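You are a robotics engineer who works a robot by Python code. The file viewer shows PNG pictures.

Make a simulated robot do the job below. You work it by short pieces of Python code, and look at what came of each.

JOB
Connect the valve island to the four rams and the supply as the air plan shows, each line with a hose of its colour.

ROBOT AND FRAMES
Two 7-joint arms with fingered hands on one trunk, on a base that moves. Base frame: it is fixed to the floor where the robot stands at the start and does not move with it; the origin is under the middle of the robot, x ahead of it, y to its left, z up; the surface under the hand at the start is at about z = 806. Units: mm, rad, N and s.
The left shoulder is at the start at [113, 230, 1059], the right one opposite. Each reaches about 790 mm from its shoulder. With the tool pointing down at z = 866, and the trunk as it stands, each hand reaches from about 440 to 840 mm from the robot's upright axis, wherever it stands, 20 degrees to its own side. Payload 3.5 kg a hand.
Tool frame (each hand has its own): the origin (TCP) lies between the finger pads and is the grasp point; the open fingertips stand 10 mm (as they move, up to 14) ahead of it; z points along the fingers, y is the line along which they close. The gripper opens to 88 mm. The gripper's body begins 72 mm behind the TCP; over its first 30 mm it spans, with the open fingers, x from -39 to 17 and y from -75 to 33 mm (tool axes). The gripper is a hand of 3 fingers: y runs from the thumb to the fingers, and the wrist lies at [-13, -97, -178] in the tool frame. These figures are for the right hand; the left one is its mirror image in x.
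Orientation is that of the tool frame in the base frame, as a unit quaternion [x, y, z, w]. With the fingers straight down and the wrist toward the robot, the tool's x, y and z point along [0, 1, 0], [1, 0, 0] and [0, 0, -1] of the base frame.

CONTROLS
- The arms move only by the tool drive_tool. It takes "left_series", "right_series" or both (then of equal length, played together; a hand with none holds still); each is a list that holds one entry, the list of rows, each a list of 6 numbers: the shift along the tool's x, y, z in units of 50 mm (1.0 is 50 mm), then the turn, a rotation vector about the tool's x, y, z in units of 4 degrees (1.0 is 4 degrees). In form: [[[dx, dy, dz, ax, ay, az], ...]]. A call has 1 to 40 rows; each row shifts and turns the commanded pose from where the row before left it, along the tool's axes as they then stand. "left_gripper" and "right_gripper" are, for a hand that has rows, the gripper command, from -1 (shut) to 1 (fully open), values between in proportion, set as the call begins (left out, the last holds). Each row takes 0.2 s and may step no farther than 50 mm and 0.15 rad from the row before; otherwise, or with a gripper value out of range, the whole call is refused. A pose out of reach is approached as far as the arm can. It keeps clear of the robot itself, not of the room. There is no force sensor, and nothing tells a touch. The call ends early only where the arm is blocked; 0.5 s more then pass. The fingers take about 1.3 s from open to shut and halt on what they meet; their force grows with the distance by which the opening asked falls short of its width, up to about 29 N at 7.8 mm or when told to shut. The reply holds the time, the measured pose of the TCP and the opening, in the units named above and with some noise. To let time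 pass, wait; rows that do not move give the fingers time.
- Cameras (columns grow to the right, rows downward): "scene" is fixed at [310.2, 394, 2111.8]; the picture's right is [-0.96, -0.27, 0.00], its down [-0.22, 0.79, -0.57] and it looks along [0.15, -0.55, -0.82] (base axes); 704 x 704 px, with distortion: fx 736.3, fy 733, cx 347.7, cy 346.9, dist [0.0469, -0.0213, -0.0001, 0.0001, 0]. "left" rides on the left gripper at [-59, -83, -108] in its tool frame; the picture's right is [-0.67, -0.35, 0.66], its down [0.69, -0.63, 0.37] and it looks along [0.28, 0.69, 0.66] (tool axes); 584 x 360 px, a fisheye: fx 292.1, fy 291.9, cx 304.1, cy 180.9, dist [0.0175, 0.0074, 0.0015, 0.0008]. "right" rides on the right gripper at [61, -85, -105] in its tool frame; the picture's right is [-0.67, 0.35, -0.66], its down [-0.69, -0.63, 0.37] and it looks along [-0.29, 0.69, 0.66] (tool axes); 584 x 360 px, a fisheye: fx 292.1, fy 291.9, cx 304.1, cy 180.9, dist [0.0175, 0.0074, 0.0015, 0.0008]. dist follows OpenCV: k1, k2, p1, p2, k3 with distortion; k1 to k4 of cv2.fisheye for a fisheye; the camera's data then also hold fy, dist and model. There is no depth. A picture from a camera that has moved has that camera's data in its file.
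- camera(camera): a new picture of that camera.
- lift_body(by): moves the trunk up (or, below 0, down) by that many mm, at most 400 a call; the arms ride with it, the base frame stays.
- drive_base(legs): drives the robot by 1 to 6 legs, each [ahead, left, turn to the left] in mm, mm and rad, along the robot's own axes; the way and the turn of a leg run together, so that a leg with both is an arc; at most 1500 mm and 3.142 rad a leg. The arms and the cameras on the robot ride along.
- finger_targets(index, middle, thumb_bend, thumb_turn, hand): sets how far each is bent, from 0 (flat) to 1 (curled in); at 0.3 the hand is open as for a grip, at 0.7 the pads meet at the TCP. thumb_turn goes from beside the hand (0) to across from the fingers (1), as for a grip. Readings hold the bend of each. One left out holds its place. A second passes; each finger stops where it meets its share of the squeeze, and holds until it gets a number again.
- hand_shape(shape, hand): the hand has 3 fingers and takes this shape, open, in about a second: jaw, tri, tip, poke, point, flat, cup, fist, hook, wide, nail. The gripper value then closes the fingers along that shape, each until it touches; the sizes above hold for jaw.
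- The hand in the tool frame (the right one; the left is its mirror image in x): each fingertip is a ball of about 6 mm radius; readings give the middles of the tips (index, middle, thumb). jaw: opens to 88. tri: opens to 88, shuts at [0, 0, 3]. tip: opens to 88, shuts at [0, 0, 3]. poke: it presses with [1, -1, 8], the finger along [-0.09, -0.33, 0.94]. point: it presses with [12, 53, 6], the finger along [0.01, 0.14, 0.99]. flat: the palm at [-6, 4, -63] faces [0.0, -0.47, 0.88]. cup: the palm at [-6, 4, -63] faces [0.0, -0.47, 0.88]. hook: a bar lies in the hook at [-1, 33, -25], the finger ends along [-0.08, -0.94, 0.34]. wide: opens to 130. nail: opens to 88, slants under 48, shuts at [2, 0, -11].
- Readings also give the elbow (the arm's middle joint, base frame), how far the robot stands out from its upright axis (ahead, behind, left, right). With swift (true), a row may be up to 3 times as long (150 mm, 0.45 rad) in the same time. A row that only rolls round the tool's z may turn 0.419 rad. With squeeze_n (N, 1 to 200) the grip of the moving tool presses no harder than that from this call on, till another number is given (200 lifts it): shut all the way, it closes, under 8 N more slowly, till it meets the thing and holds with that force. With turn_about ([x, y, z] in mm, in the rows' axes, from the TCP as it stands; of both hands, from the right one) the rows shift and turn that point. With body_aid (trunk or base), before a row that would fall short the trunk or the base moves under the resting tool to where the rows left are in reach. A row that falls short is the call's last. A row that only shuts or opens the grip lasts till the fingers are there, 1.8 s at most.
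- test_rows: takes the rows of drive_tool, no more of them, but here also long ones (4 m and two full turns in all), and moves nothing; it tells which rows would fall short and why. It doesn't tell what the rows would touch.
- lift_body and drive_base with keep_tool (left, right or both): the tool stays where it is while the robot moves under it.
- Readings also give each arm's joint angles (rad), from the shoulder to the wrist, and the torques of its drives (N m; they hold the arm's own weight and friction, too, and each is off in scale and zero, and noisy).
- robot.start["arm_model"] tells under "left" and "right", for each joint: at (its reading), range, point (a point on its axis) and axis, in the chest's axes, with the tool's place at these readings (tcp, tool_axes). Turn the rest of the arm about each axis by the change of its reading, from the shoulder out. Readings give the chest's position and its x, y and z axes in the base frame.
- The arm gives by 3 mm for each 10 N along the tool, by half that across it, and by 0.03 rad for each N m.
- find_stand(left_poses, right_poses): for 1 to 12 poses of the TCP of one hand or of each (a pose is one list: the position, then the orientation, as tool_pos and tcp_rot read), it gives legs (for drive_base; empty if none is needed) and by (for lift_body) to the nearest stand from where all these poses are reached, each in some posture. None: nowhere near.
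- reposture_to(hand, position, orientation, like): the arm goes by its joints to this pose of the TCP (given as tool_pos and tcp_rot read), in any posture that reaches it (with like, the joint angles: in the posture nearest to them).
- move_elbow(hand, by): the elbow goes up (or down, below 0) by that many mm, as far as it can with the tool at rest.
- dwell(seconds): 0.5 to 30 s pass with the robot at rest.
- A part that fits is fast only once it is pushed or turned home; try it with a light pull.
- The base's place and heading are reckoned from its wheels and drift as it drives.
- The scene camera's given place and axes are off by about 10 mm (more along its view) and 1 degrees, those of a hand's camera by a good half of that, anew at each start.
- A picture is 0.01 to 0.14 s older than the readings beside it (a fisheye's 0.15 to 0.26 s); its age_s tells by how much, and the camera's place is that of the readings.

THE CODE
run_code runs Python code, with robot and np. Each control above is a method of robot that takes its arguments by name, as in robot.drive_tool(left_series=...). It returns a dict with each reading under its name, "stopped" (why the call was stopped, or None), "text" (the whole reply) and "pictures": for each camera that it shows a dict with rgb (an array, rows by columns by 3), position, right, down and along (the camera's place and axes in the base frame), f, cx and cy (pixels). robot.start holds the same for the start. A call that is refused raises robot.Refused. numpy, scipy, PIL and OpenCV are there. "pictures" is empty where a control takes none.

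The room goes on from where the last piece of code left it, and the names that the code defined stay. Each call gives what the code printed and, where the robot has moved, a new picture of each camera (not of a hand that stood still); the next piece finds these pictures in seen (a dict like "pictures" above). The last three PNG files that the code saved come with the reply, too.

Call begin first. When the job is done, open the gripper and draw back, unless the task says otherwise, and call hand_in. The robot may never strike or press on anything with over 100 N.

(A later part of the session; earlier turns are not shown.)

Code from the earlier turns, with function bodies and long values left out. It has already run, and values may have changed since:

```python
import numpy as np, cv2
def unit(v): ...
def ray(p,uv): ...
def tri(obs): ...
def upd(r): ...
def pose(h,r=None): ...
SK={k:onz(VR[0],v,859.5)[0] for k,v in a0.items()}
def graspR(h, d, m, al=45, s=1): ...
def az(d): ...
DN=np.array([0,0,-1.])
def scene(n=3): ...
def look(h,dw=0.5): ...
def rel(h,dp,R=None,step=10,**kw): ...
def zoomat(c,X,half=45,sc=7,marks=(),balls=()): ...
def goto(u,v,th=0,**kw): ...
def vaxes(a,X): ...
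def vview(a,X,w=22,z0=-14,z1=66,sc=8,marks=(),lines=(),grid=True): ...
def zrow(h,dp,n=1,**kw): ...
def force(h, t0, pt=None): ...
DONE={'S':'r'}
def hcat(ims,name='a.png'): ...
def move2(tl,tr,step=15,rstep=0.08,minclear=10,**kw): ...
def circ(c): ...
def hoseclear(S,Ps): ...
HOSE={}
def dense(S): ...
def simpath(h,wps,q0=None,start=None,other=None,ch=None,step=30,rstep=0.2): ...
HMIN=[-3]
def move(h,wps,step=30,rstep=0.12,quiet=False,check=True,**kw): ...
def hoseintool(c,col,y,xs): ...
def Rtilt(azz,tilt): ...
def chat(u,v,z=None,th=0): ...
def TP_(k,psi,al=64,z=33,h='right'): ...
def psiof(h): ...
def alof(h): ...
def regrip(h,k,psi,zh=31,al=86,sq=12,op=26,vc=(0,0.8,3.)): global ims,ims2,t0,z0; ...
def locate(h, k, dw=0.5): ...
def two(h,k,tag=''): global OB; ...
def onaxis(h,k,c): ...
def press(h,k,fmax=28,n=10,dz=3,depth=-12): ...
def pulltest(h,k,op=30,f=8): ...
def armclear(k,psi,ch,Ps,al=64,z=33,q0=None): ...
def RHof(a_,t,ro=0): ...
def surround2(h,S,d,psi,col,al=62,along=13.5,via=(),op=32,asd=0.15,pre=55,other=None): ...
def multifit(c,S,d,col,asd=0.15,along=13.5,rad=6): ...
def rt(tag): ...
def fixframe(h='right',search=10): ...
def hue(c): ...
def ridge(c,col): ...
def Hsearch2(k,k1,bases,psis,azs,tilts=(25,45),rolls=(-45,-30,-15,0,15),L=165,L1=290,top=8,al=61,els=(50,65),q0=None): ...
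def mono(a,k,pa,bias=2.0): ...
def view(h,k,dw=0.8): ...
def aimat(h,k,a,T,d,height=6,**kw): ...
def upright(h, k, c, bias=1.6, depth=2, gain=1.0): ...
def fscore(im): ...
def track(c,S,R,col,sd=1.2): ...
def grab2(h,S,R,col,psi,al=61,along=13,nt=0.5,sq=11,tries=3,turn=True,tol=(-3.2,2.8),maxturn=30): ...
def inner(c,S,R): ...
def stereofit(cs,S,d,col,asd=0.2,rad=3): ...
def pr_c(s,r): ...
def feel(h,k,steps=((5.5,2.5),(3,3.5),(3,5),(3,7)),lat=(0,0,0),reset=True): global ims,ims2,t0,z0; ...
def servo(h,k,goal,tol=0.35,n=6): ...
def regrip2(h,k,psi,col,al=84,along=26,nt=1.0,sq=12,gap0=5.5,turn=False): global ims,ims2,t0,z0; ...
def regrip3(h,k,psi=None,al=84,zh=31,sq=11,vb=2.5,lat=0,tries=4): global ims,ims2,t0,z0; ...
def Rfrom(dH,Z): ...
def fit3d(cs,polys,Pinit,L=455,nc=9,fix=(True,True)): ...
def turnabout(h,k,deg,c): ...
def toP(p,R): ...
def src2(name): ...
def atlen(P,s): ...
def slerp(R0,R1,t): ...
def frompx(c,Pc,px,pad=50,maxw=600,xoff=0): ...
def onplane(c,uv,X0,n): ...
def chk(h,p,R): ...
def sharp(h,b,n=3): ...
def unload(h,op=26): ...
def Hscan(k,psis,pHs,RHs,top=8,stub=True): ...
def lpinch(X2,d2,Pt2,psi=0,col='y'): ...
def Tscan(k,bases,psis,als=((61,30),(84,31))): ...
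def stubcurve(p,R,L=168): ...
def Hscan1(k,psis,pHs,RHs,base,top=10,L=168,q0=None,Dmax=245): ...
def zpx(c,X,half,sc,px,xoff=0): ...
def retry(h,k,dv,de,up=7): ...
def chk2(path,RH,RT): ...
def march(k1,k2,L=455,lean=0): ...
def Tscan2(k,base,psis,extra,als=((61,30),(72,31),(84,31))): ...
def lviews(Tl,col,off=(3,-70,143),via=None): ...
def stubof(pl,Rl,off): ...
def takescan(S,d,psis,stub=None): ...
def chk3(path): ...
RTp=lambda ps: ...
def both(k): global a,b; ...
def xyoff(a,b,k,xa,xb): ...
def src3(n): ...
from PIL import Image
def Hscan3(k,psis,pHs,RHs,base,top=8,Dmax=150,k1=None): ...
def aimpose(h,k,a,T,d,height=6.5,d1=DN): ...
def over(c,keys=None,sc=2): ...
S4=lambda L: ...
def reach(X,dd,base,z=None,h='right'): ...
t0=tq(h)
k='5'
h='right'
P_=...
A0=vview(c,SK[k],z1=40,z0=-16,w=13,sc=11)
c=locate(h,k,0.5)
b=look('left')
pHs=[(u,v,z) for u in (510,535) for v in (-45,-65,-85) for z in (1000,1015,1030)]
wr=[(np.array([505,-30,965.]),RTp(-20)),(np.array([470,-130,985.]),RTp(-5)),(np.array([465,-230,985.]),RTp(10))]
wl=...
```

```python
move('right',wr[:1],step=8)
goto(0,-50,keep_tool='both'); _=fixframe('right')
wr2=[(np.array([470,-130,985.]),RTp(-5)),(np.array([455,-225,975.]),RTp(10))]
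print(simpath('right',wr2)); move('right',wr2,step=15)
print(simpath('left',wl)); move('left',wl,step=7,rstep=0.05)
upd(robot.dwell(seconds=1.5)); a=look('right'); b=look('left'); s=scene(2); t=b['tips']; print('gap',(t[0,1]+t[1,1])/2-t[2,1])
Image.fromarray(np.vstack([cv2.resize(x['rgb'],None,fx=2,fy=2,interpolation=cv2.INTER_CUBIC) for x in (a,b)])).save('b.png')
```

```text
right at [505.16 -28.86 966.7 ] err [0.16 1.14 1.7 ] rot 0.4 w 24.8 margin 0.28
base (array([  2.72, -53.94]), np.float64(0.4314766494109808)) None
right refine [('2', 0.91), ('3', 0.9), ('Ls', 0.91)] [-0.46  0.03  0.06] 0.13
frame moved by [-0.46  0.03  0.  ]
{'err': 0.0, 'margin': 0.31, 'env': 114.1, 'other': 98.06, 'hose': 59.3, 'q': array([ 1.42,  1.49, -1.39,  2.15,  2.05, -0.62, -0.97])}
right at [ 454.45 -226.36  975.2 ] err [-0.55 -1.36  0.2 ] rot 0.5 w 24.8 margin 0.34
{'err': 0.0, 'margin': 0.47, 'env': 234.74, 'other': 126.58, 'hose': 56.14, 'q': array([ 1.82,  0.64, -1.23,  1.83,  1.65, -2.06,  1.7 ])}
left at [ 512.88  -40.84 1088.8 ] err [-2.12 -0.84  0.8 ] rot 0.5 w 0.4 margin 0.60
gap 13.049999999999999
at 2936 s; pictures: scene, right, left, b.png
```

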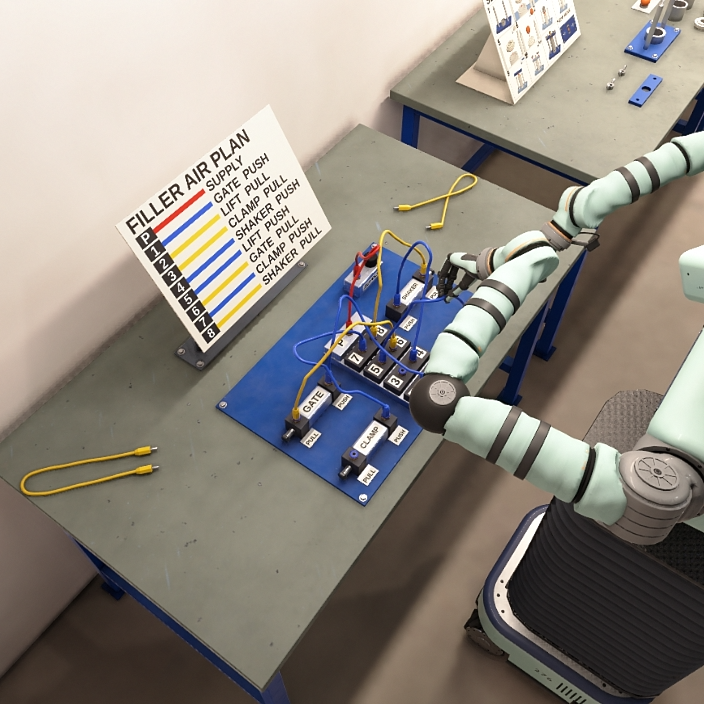

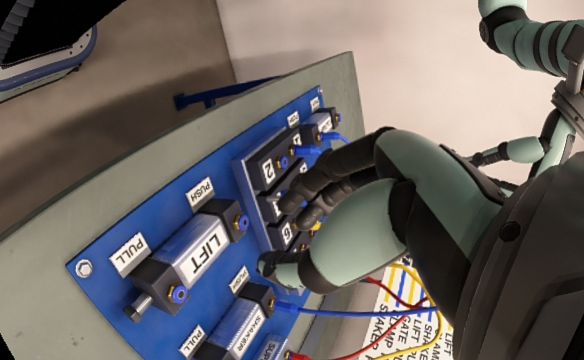

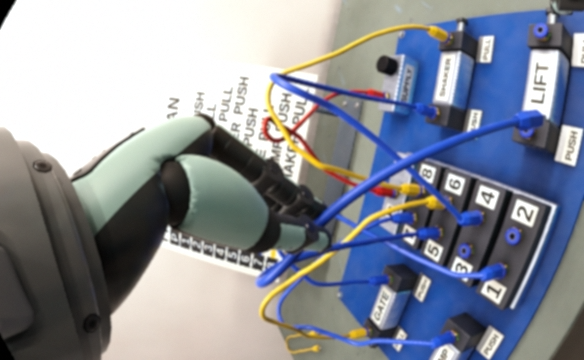

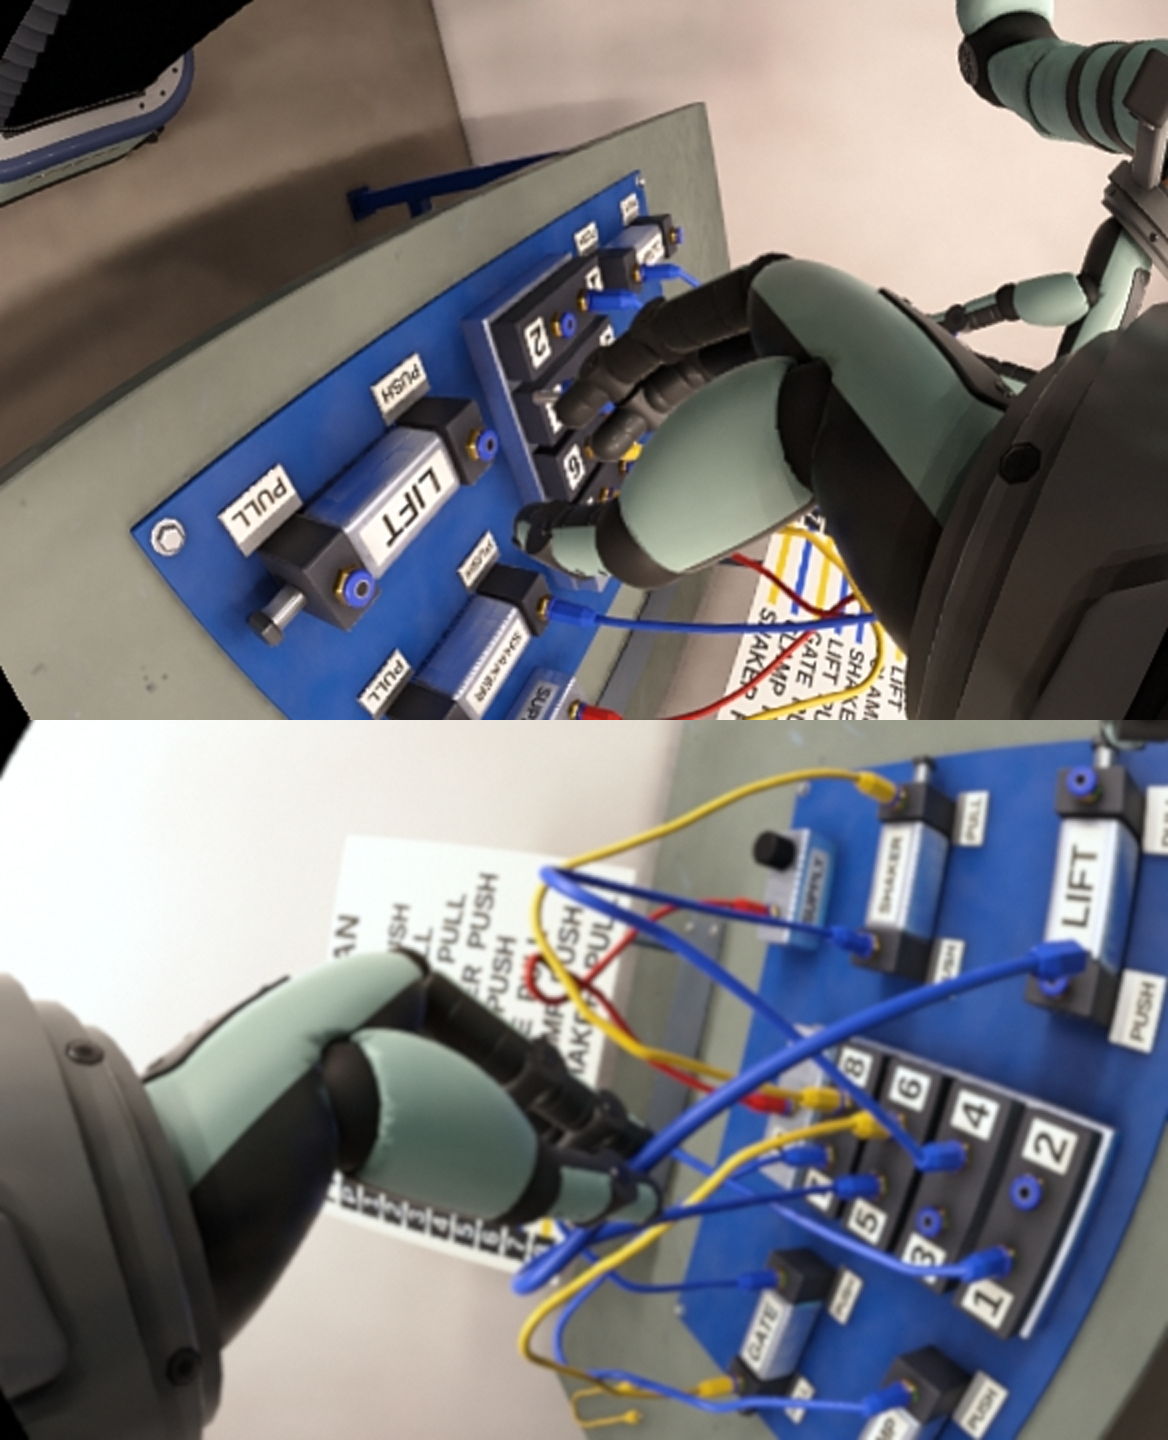

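```python
Tn,e=tri([(a,(538/2,397/2)),(b,(1088/2,(962-720)/2))]); print(Tn,e)
r=ray(b,np.array([[1035/2,(965-720)/2]]))[0]; tt=np.linspace(100,300,2001); Pp=b['position']+tt[:,None]*r; dd=np.linalg.norm(Pp-Tn,axis=1); i=np.argmin(np.abs(dd-42)+1000*(Pp[:,2]<Tn[2]+20)); Tt=Pp[i]; print(Tt,unit(Tn-Tt))
pl,Rl=pose('left'); offS=Tt-pl; print(offS)
d=unit(Tn-Tt); S=Tt+30*d
takescan(S,d,[-20,0,10,25,40])
for psi in (0,15,30):
    R_=graspR('right',d,az(psi),62,1); chk('right',S-13.5*d-az(psi)*40,R_)
```

```text
[ 489.61 -138.19  902.81] [-0.61 -1.24 -1.14 -0.56]
[ 493.01 -126.33  942.99] [-0.08 -0.28 -0.96]
[ -20.73  -87.2  -145.51]
-20 e 0.0 m 0.51 other -16 stub 999 hoses 61 env 53
0 e 0.0 m 0.57 other 12 stub 999 hoses 72 env 54
10 e 0.0 m 0.63 other 28 stub 999 hoses 77 env 55
25 e 0.0 m 0.75 other 54 stub 999 hoses 72 env 58
40 e 0.0 m 0.61 other 62 stub 999 hoses 59 env 61
[ 451.67 -130.99  927.22] e 0.0 m 0.43 env 66 {'8': 201, 'P': 255, '1': 112, '7': 213, '6': 158, '4': 108}
[ 453.04 -141.34  927.22] e 0.0 m 0.51 env 73 {'8': 206, 'P': 266, '1': 126, '7': 228, '6': 169, '4': 116}
[ 457.03 -150.99  927.22] e 0.0 m 0.64 env 70 {'8': 195, 'P': 259, '1': 140, '7': 242, '6': 179, '4': 105}
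at 2936 s; pictures: none, as the robot has not moved
```

```python
R_=graspR('right',d,az(30),62,1)
S,R=surround2('right',S,d,30,'b',pre=45,via=[(np.array([452,-190,945.]),R_)])[:2]
```

```text
plug [ 491.71 -133.28  913.81] [ 0.   -0.21 -0.98] n,y,along [-4.65  0.13  1.55] d tool [0.37 0.03 0.93] rms 0.36 [85] roll 24 [48, 32, 16, 51, 49]
at 2940 s; pictures: scene, right, a.png
```

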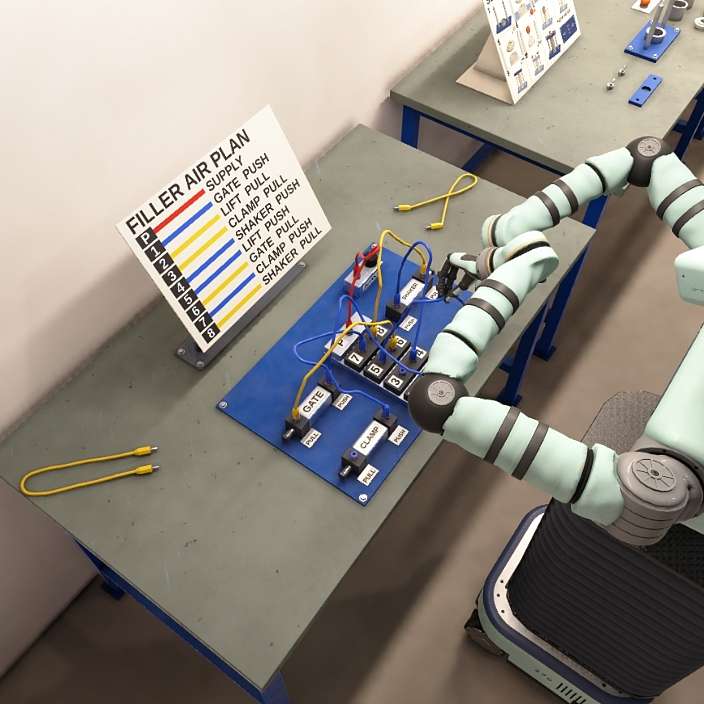

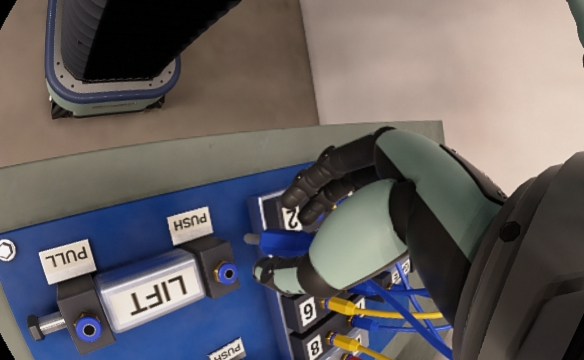

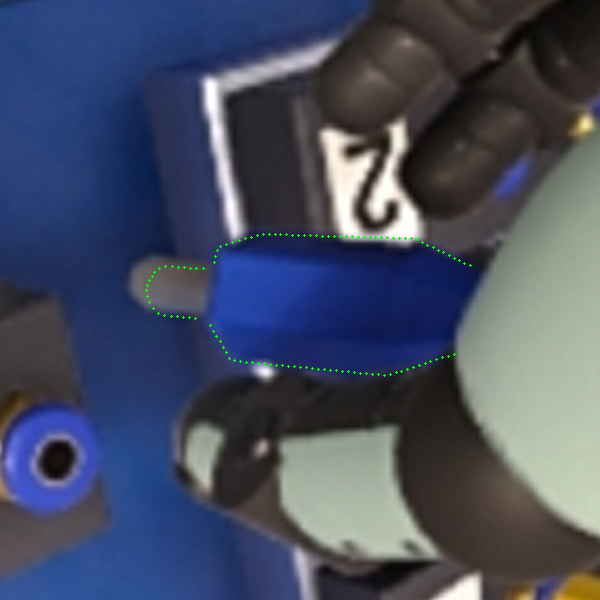

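```python
a=look('right'); b=look('left')
Tn2,e=tri([(a,(250.0,238.0)),(b,(1088/2,(962-720)/2))]); print(Tn2,e,Tn)
r2=stereofit([a],Tn-10*d,d,'b',asd=0.06,rad=2); S,R=r2[:2]
```

```text
[ 489.51 -137.46  903.51] [-0.36 -0.69 -1.14 -0.12] [ 489.61 -138.19  902.81]
fit [ 492.28 -132.33  911.71] [-0.03 -0.28 -0.96] rms 0.35 [85] roll 27 [(67, 0.0, 27), (65, 2.3, 32), (52, -1.2, 22), (48, -4.5, 14)]
at 2941 s; pictures: scene
```

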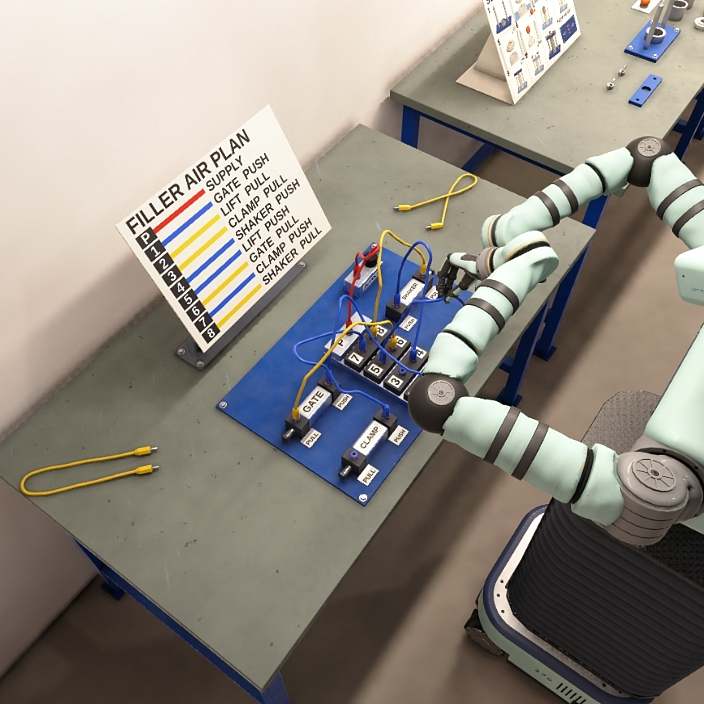

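```python
r_=grab2('right',S,R,'b',30,nt=0.85,tol=(-2.2,2.8),rmax=0.45,maxturn=15)
```

```text
n,y,along [-0.1  -0.43 -0.06] rms 0.34 [129] d [0.51 0.01 0.86] roll 31
 n,y,along [ 1.58 -1.11 -1.52] rms 0.28 [133] d [ 0.54 -0.01  0.84] roll 32
 n,y,along [ 1.48 -0.37  0.43] rms 0.26 [135] d [ 0.57 -0.03  0.82] roll 34
 n,y,along [ 2.42 -0.08 -1.01] rms 0.24 [137] d [ 0.58 -0.04  0.82] roll 32
 n,y,along [ 1.34 -0.26  0.54] rms 0.23 [135] d [ 0.58 -0.04  0.81] roll 33
closed [ 7.1 12.8  3.2 -7.7  8.8  3.7  0.  -8.2  2. ] diff 4.0
fit [ 490.97 -136.35  916.92] [-0.11 -0.35 -0.93] rms 0.22 [104] roll 28 [(104, 0.0, 28), (100, 0.8, 33), (73, -9.9, 8)]
 n,y,along [ 2.66 -1.29 -0.28] rms 0.20 [136] d [ 0.57 -0.03  0.82] roll 29
 n,y,along [ 0.69 -0.89 -0.04] rms 0.24 [134] d [ 0.57 -0.03  0.82] roll 28
closed [  8.3   8.9   4.2  -7.3   9.1   4.7  -0.1 -11.4   3.3] diff -0.2
firm [  8.7   7.8   3.9  -6.6   9.5   4.    0.6 -11.1   2.1]
at 2958 s; pictures: scene, right, a.png
```

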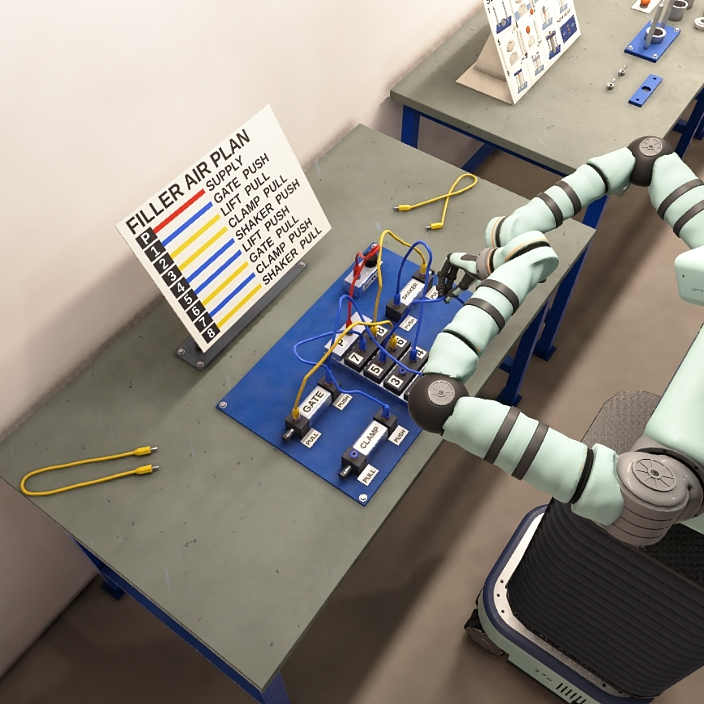

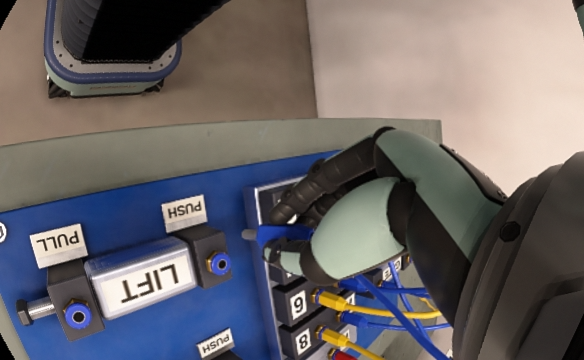

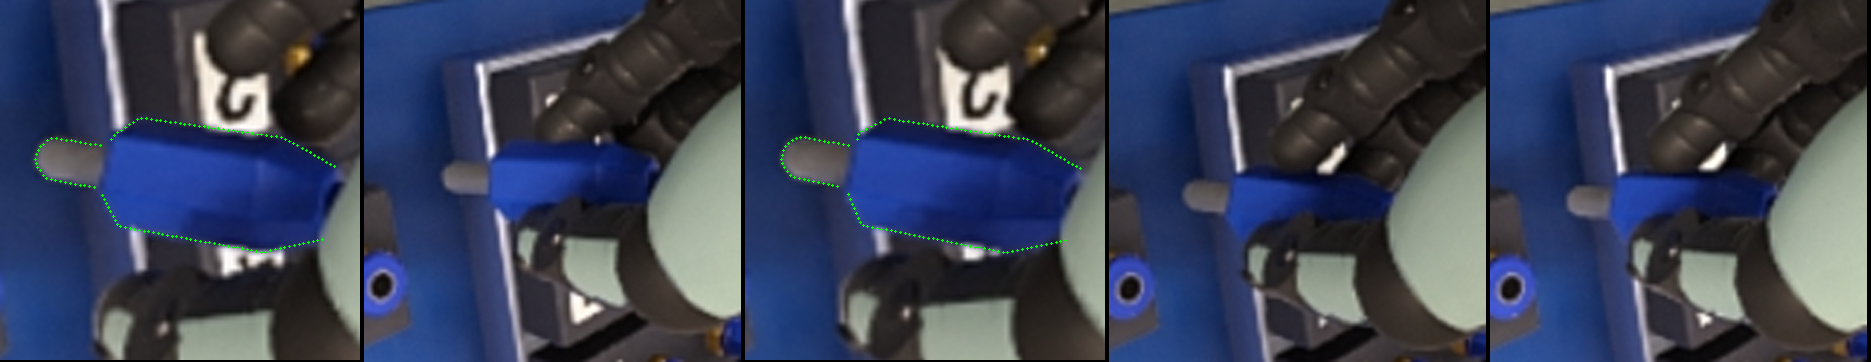

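```python
k='Ls'; pr,Rr=pose('right'); pl,Rl=pose('left')
pT,RT=TP_(k,20,61,46); pH=np.array([514,-58,1050.]); RH_=RHof(255,25,5)
chk3([(pH,RH_,pT,RT)])
move2((pH,RH_),(pT,RT),step=5,rstep=0.04)
a=view('right',k); b=view('left',k); print(a['fp'],a['tips'].ravel(),a.get('used'),b.get('used'),vaxes(a,SK[k]),vaxes(b,SK[k]))
hcat([vview(a,SK[k],z1=70,z0=-10,w=20,sc=9),vview(sharp('left',b,2),SK[k],z1=70,z0=-10,w=20,sc=9)])
```

```text
[ 514.  -58. 1050.] [ 523. -134.  908.] e 0 0 m 0.74 0.79 other 77 (30, '4') (63, '4') D 149 stub -10
move2 clear 60 54 [-0.81 -0.96  1.1 ] [ 1.78 -0.15  0.57]
[ 523.69 -135.98  908.96] [  8.    6.6   2.9  -8.5   7.3   3.5  -0.6 -10.5   2. ] ['2', 'Ll'] ['2', '3', 'Ll'] (array([ 0.84, -0.54,  0.  ]), array([0.54, 0.84, 0.  ])) (array([-0.07, -1.  , -0.  ]), array([ 1.  , -0.07,  0.  ]))
at 2965 s; pictures: scene, right, left, a.png
```

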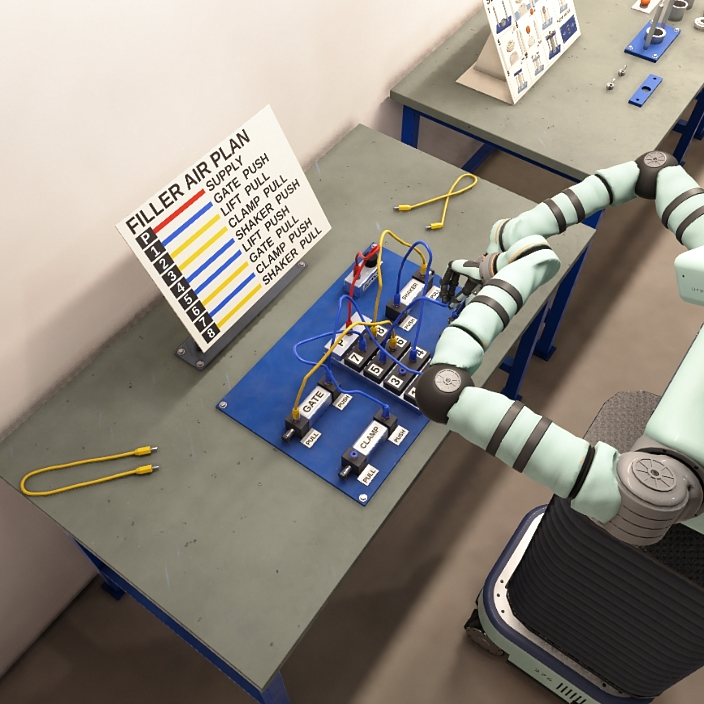

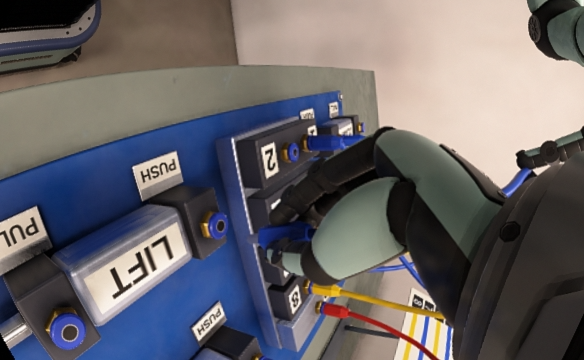

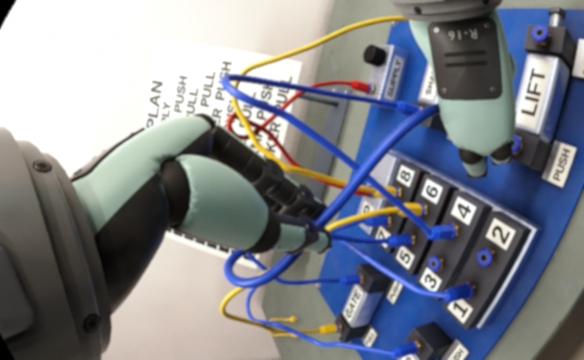

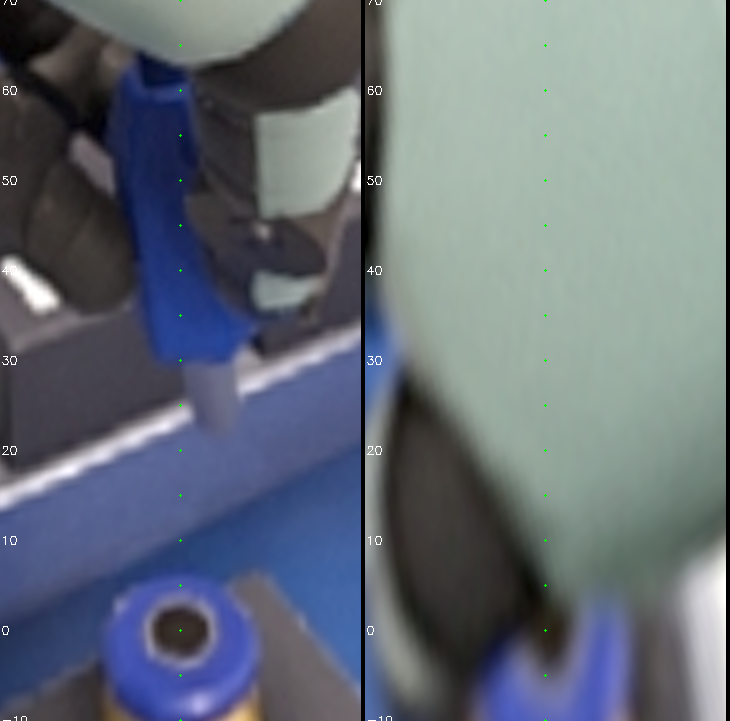

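```python
T,d=mono(a,k,(3.8,24.2,-2.3,61.8),bias=0); print(T-SK[k],d)
p_,R_=aimpose('right',k,a,T,d,7); chk3([(pH+[0,0,-14],RH_,p_,R_)])
rel('left',[0,-2,-7],step=5)
aimat('right',k,a,T,d,7)
rel('left',[0,-2,-12],step=5)
both(k)
```

```text
mono tip [ 5.04 -0.06 19.74] d [ 0.18  0.01 -0.98] centre off plane 0.9
[ 5.04 -0.06 19.74] [ 0.18  0.01 -0.98]
[ 514.  -58. 1036.] [ 524. -136.  897.] e 0 0 m 0.74 0.72 other 75 (26, '4') (62, '4') D 147 stub -13
left at [ 514.31  -60.57 1041.8 ] err [ 1.13  0.39 -2.3 ] rot 0.0 w 0.4 margin 0.58
left at [ 513.15  -62.6  1030.7 ] err [-1.17 -0.03  0.9 ] rot 0.0 w 0.4 margin 0.60
[  8.3   7.3   3.7  -8.2   7.7   3.8   0.  -11.    1.8] clear 69 (array([ 0.9 , -0.44,  0.  ]), array([0.44, 0.9 , 0.  ])) (array([-0.04, -1.  , -0.  ]), array([ 1.  , -0.04,  0.  ]))
at 2972 s; pictures: scene, right, left, a.png
```

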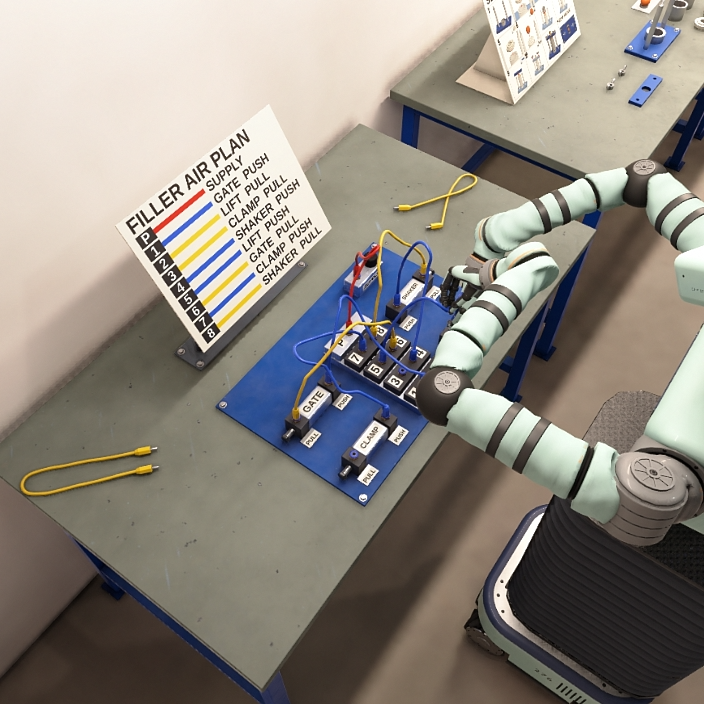

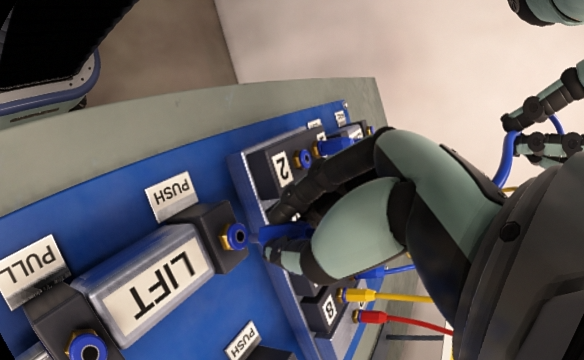

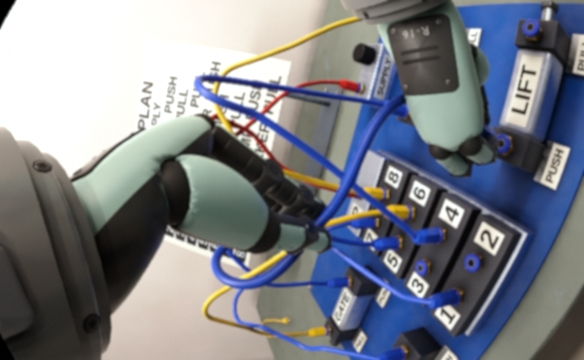

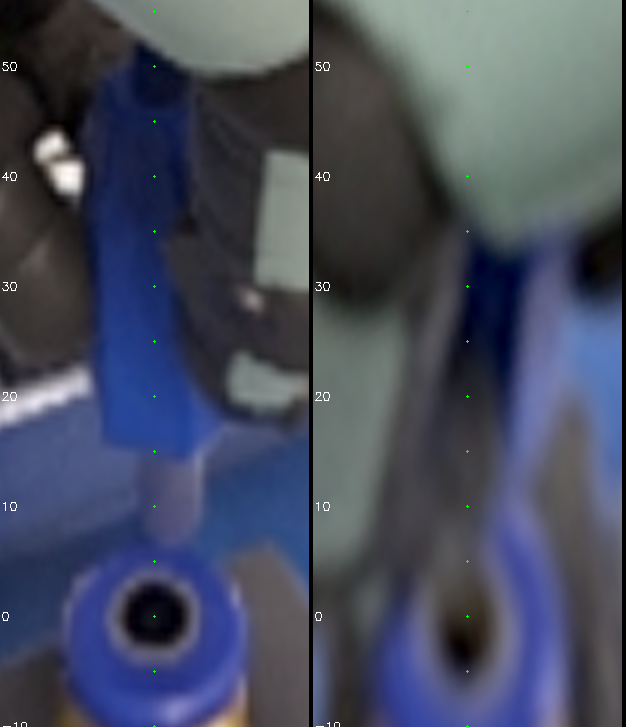

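```python
o=xyoff(a,b,k,1.45,0.1); print(o); c=servo('right',k,a['fp']-o+[0,0,-1])
h='right'; rel('left',[0,-1,-6],step=5); c,F=feel(h,k)
```

```text
[ 1.54 -0.16  0.  ]
servo 4 [-0.28 -0.12 -0.38]
left at [ 513.39  -64.11 1025.1 ] err [ 0.24 -0.51  0.4 ] rot 0.0 w 0.4 margin 0.60
dp [ 0.71  0.69 -4.5 ] F [0.1 0.6 0. ] [  8.3   8.1 -10.7]
dp [ 0.55 -0.33 -6.2 ] F [-0.7 -0.5  4.5] [  8.3   7.1 -10.9]
at 2981 s; pictures: scene, right, left, a.png
```

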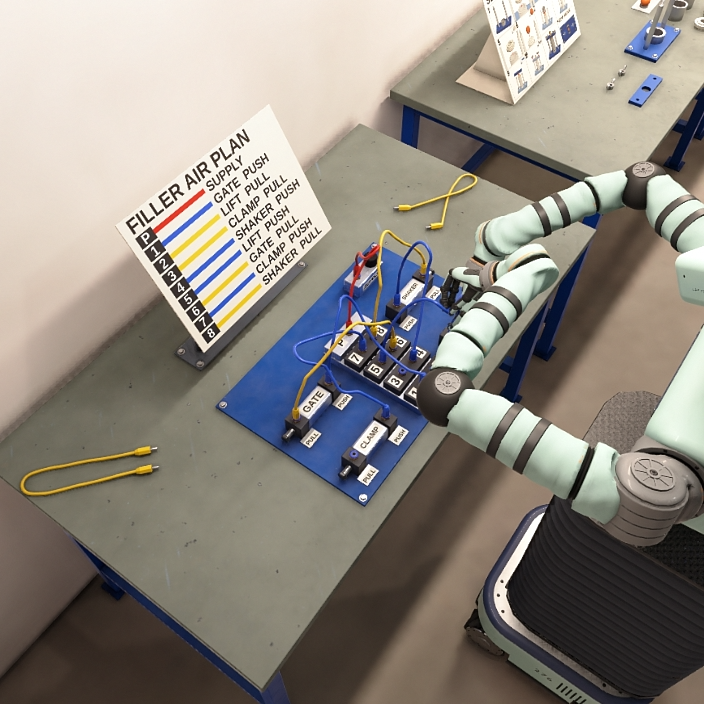

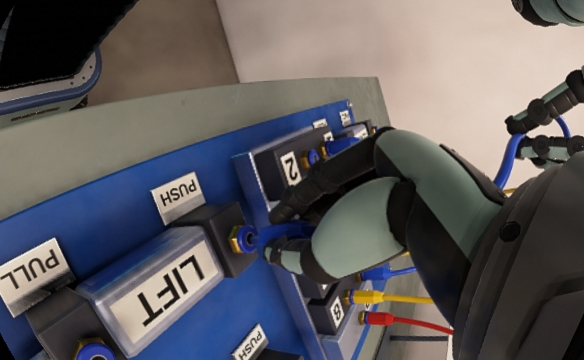

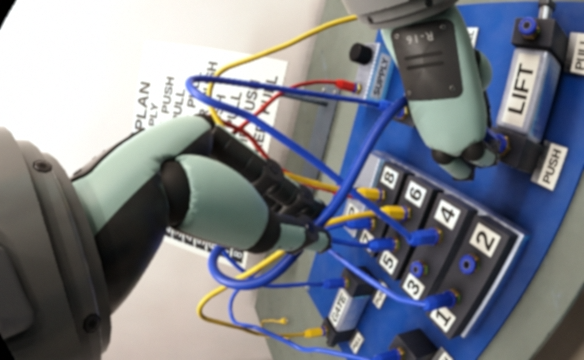

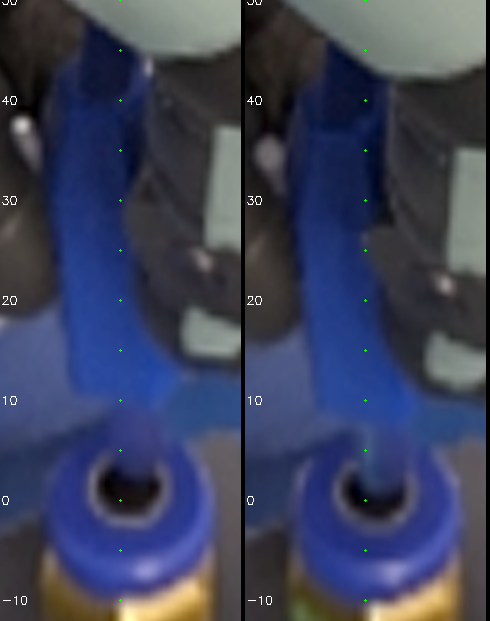

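```python
c=retry(h,k,0,-1.0); both(k); print(a.get('used'),b.get('used'),a['fp'])
```

```text
servo 2 [ 0.24  0.16 -0.21]
[  9.2   8.5   3.   -7.6   7.2   2.8   0.3 -10.6   1.9] clear 64 (array([ 0.89, -0.46,  0.  ]), array([0.46, 0.89, 0.  ])) (array([-0.03, -1.  , -0.  ]), array([ 1.  , -0.03,  0.  ]))
[] ['2', '3', 'Ll'] [ 522.83 -134.93  893.44]
at 2991 s; pictures: scene, right, a.png
```

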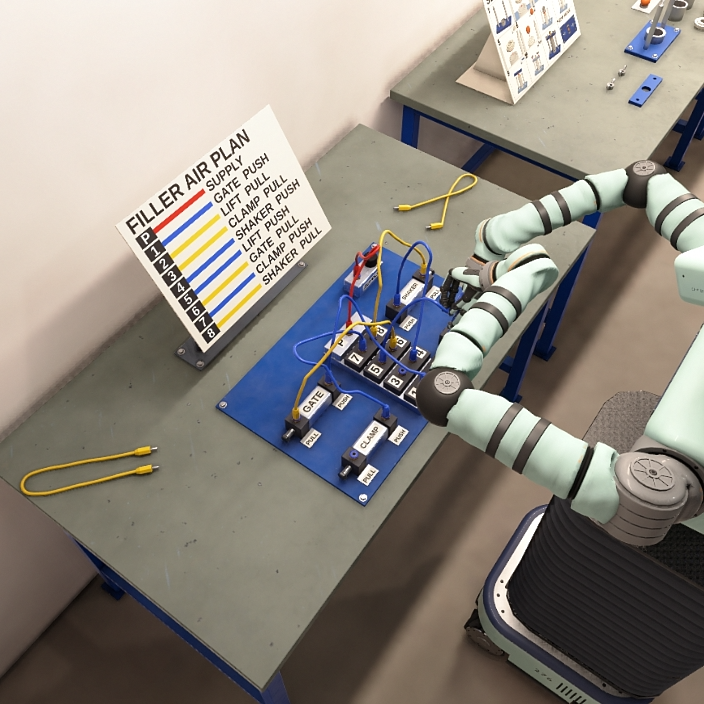

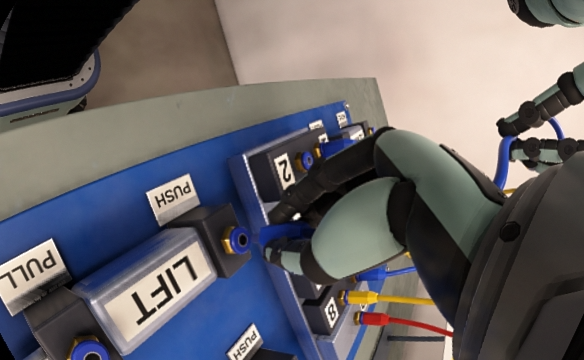

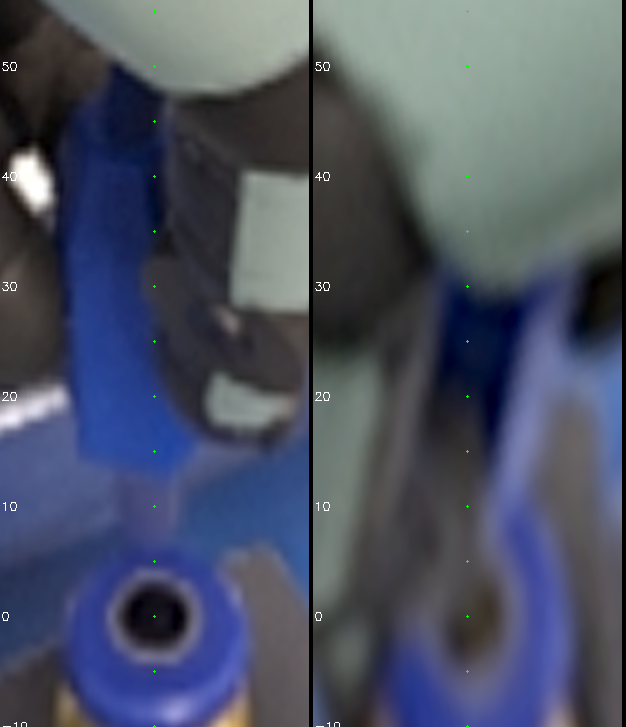

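```python
c=servo('right',k,a['fp']+[0,-1.0,-0.5],tol=0.3); A0=vview(c,SK[k],z1=50,z0=-12,w=12,sc=10)
c,F=feel(h,k,steps=((4.5,2.5),(3,3.5),(3,5),(3,7)))
```

```text
servo 5 [-0.27  0.56 -0.26]
dp [ 1.16  0.32 -4.6 ] F [-0.2  0.3  0.5] [  7.8   8.  -11.2]
dp [ 1.55 -1.02 -5.  ] F [-0.7 -1.3  5.3] [  8.    8.  -11.2]
at 3003 s; pictures: scene, right, a.png
```

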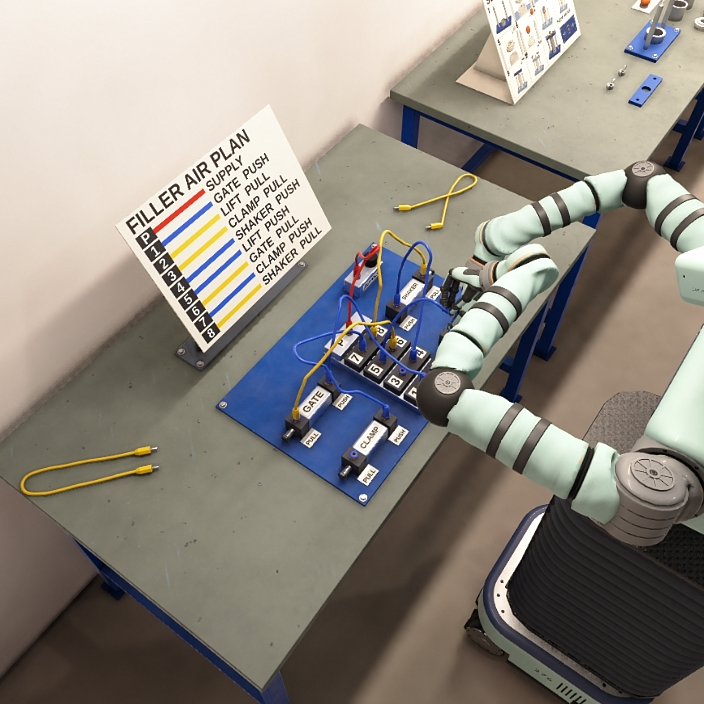

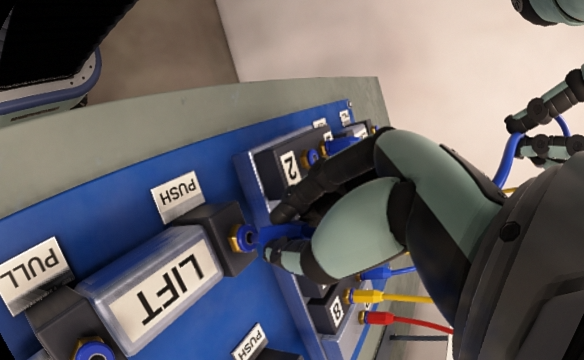

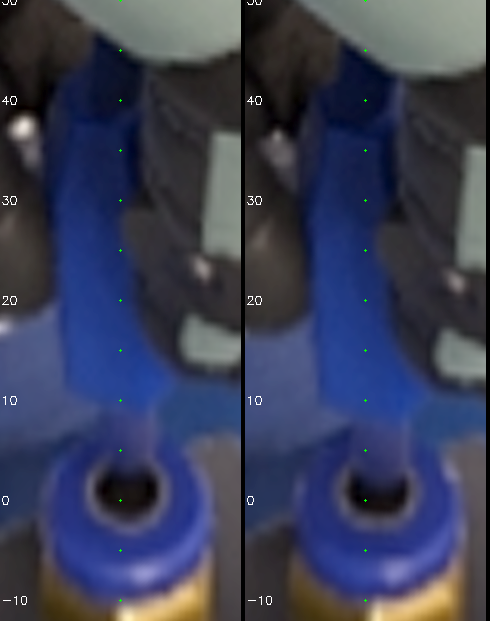

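```python
c=retry(h,k,-1.7,-0.5); A0=vview(c,SK[k],z1=50,z0=-12,w=12,sc=10)
c,F=feel(h,k,steps=((5,2.5),(3,3.5),(3,5),(3,7)))
```

```text
servo 5 [ 0.42  0.45 -0.51]
dp [-0.75 -0.28 -4.5 ] F [-0.4  0.6  0.4] [  8.4   6.8 -10.4]
dp [-0.46 -0.49 -6.  ] F [-0.1  0.4  5.5] [  8.4   6.8 -10.4]
at 3019 s; pictures: scene, a.png
```

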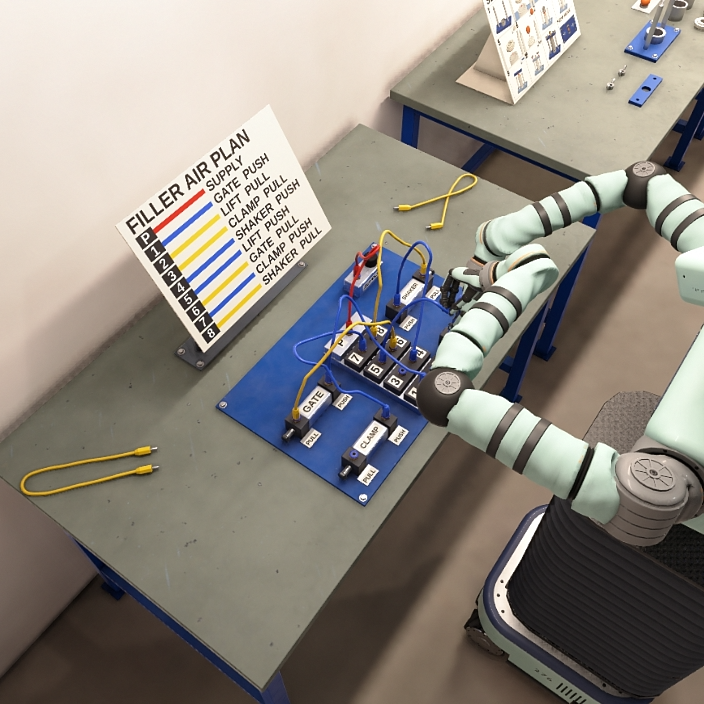

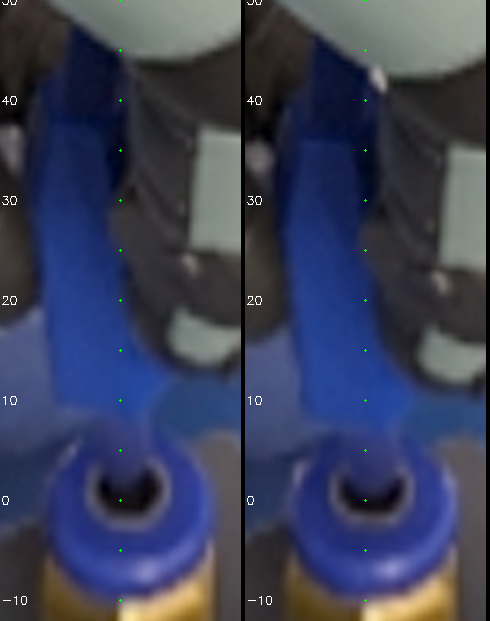

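```python
c=view(h,k,0.5); fp_contact=c['fp'].copy(); print(fp_contact,force(h,t0))
zrow(h,[0,0,10],3); upd(robot.dwell(seconds=0.5)); a=view('right',k); b=view('left',k); print(a['fp'],a['fp']+a['fR']@circ(a)-SK[k],vaxes(a,SK[k]))
sb=sharp('left',b,3)
hcat([vview(a,SK[k],z1=56,z0=-10,w=14,sc=11),vview(sb,SK[k],z1=56,z0=-10,w=14,sc=11),zoomat(sb,SK[k]+[0,0,10],33,11)])
```

```text
[ 522.29 -135.78  888.61] [0.05 0.14 5.9 ]
[ 522.47 -136.77  896.15] [-2.42 -2.26 33.65] (array([ 0.89, -0.45,  0.  ]), array([0.45, 0.89, 0.  ]))
at 3026 s; pictures: scene, right, a.png
```

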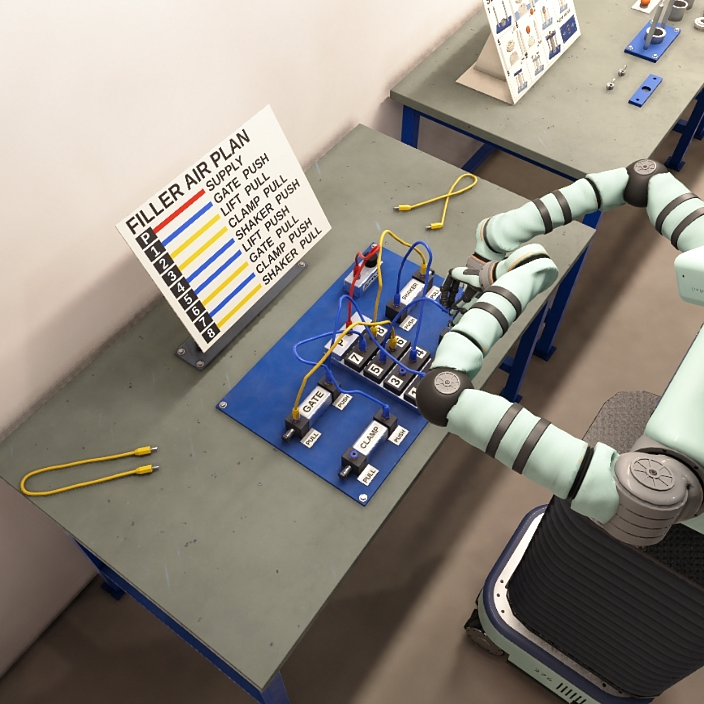

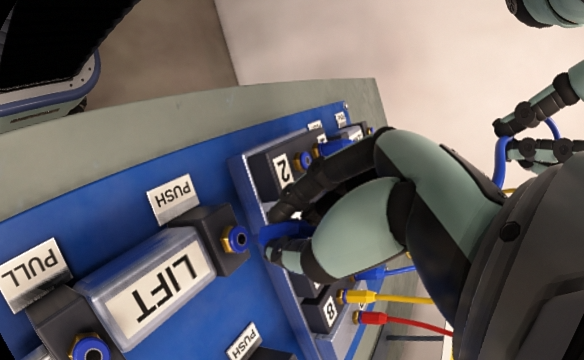

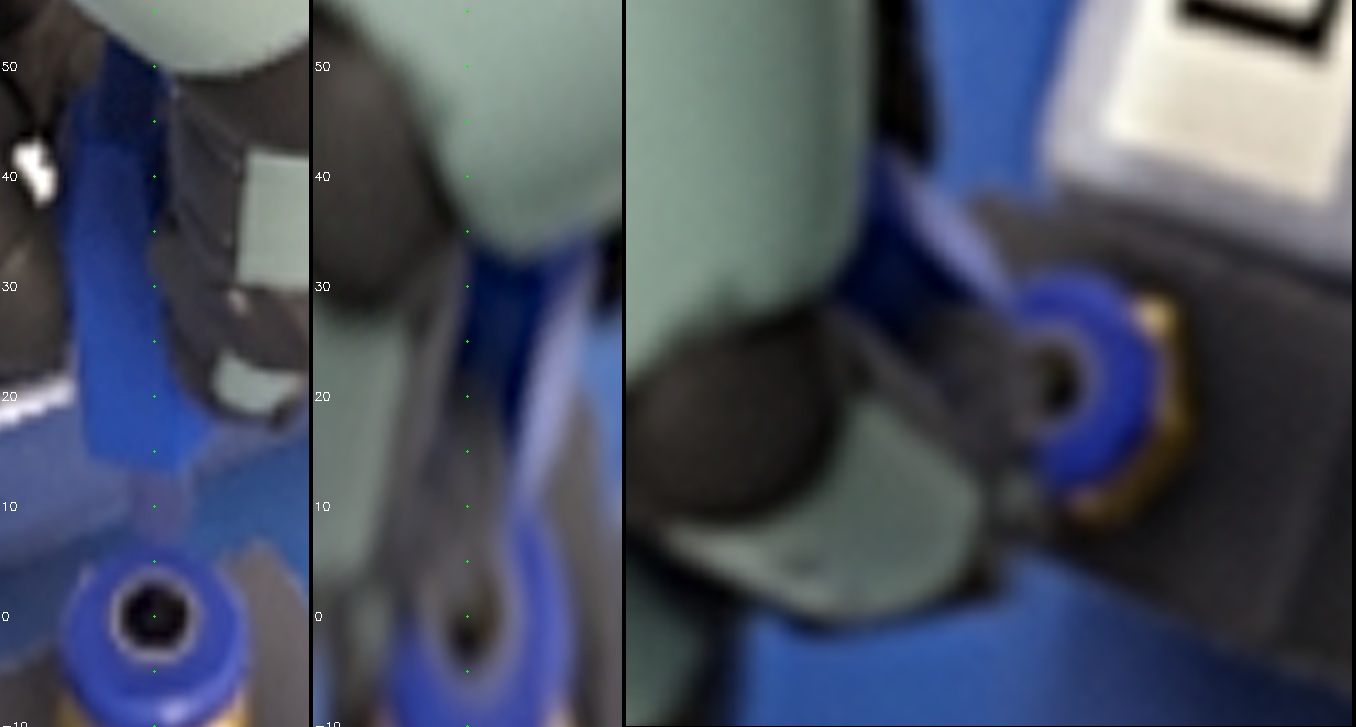

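```python
e,v=vaxes(a,SK[k]); Tm=SK[k]+1.4*v+0.0*e+[0,0,-0.5]+(a['fp']-fp_contact); dm=unit(DN+0.19*v+0.07*e)
p_,R_=aimpose('right',k,a,Tm,dm,6); chk3([(*pose('left'),p_,R_)])
aimat('right',k,a,Tm,dm,6.0); c=servo('right',k,p_,tol=0.3); print(c['fp']+c['fR']@circ(c)-SK[k]); A0=vview(c,SK[k],z1=50,z0=-12,w=12,sc=10); Image.fromarray(A0).save('b.png')
c,F=feel(h,k,steps=((5,2.5),(3,3.5),(3,5),(3,7)))
```

```text
[ 513.32  -63.92 1025.1 ] [ 526. -133.  895.] e 0 0 m 0.75 0.65 other 46 (22, '4') (48, '4') D 135 stub 1
servo 1 [-0.07  0.12 -0.18]
[ 1.22  0.47 32.21]
dp [ 1.14 -1.07 -4.8 ] F [ 0.   0.9 -0.3] [ 7.8  7.3 -9.7]
dp [ 0.72 -0.8  -5.9 ] F [0.7 1.8 4.3] [  7.8   6.8 -11.5]
at 3032 s; pictures: scene, right, b.png, a.png
```

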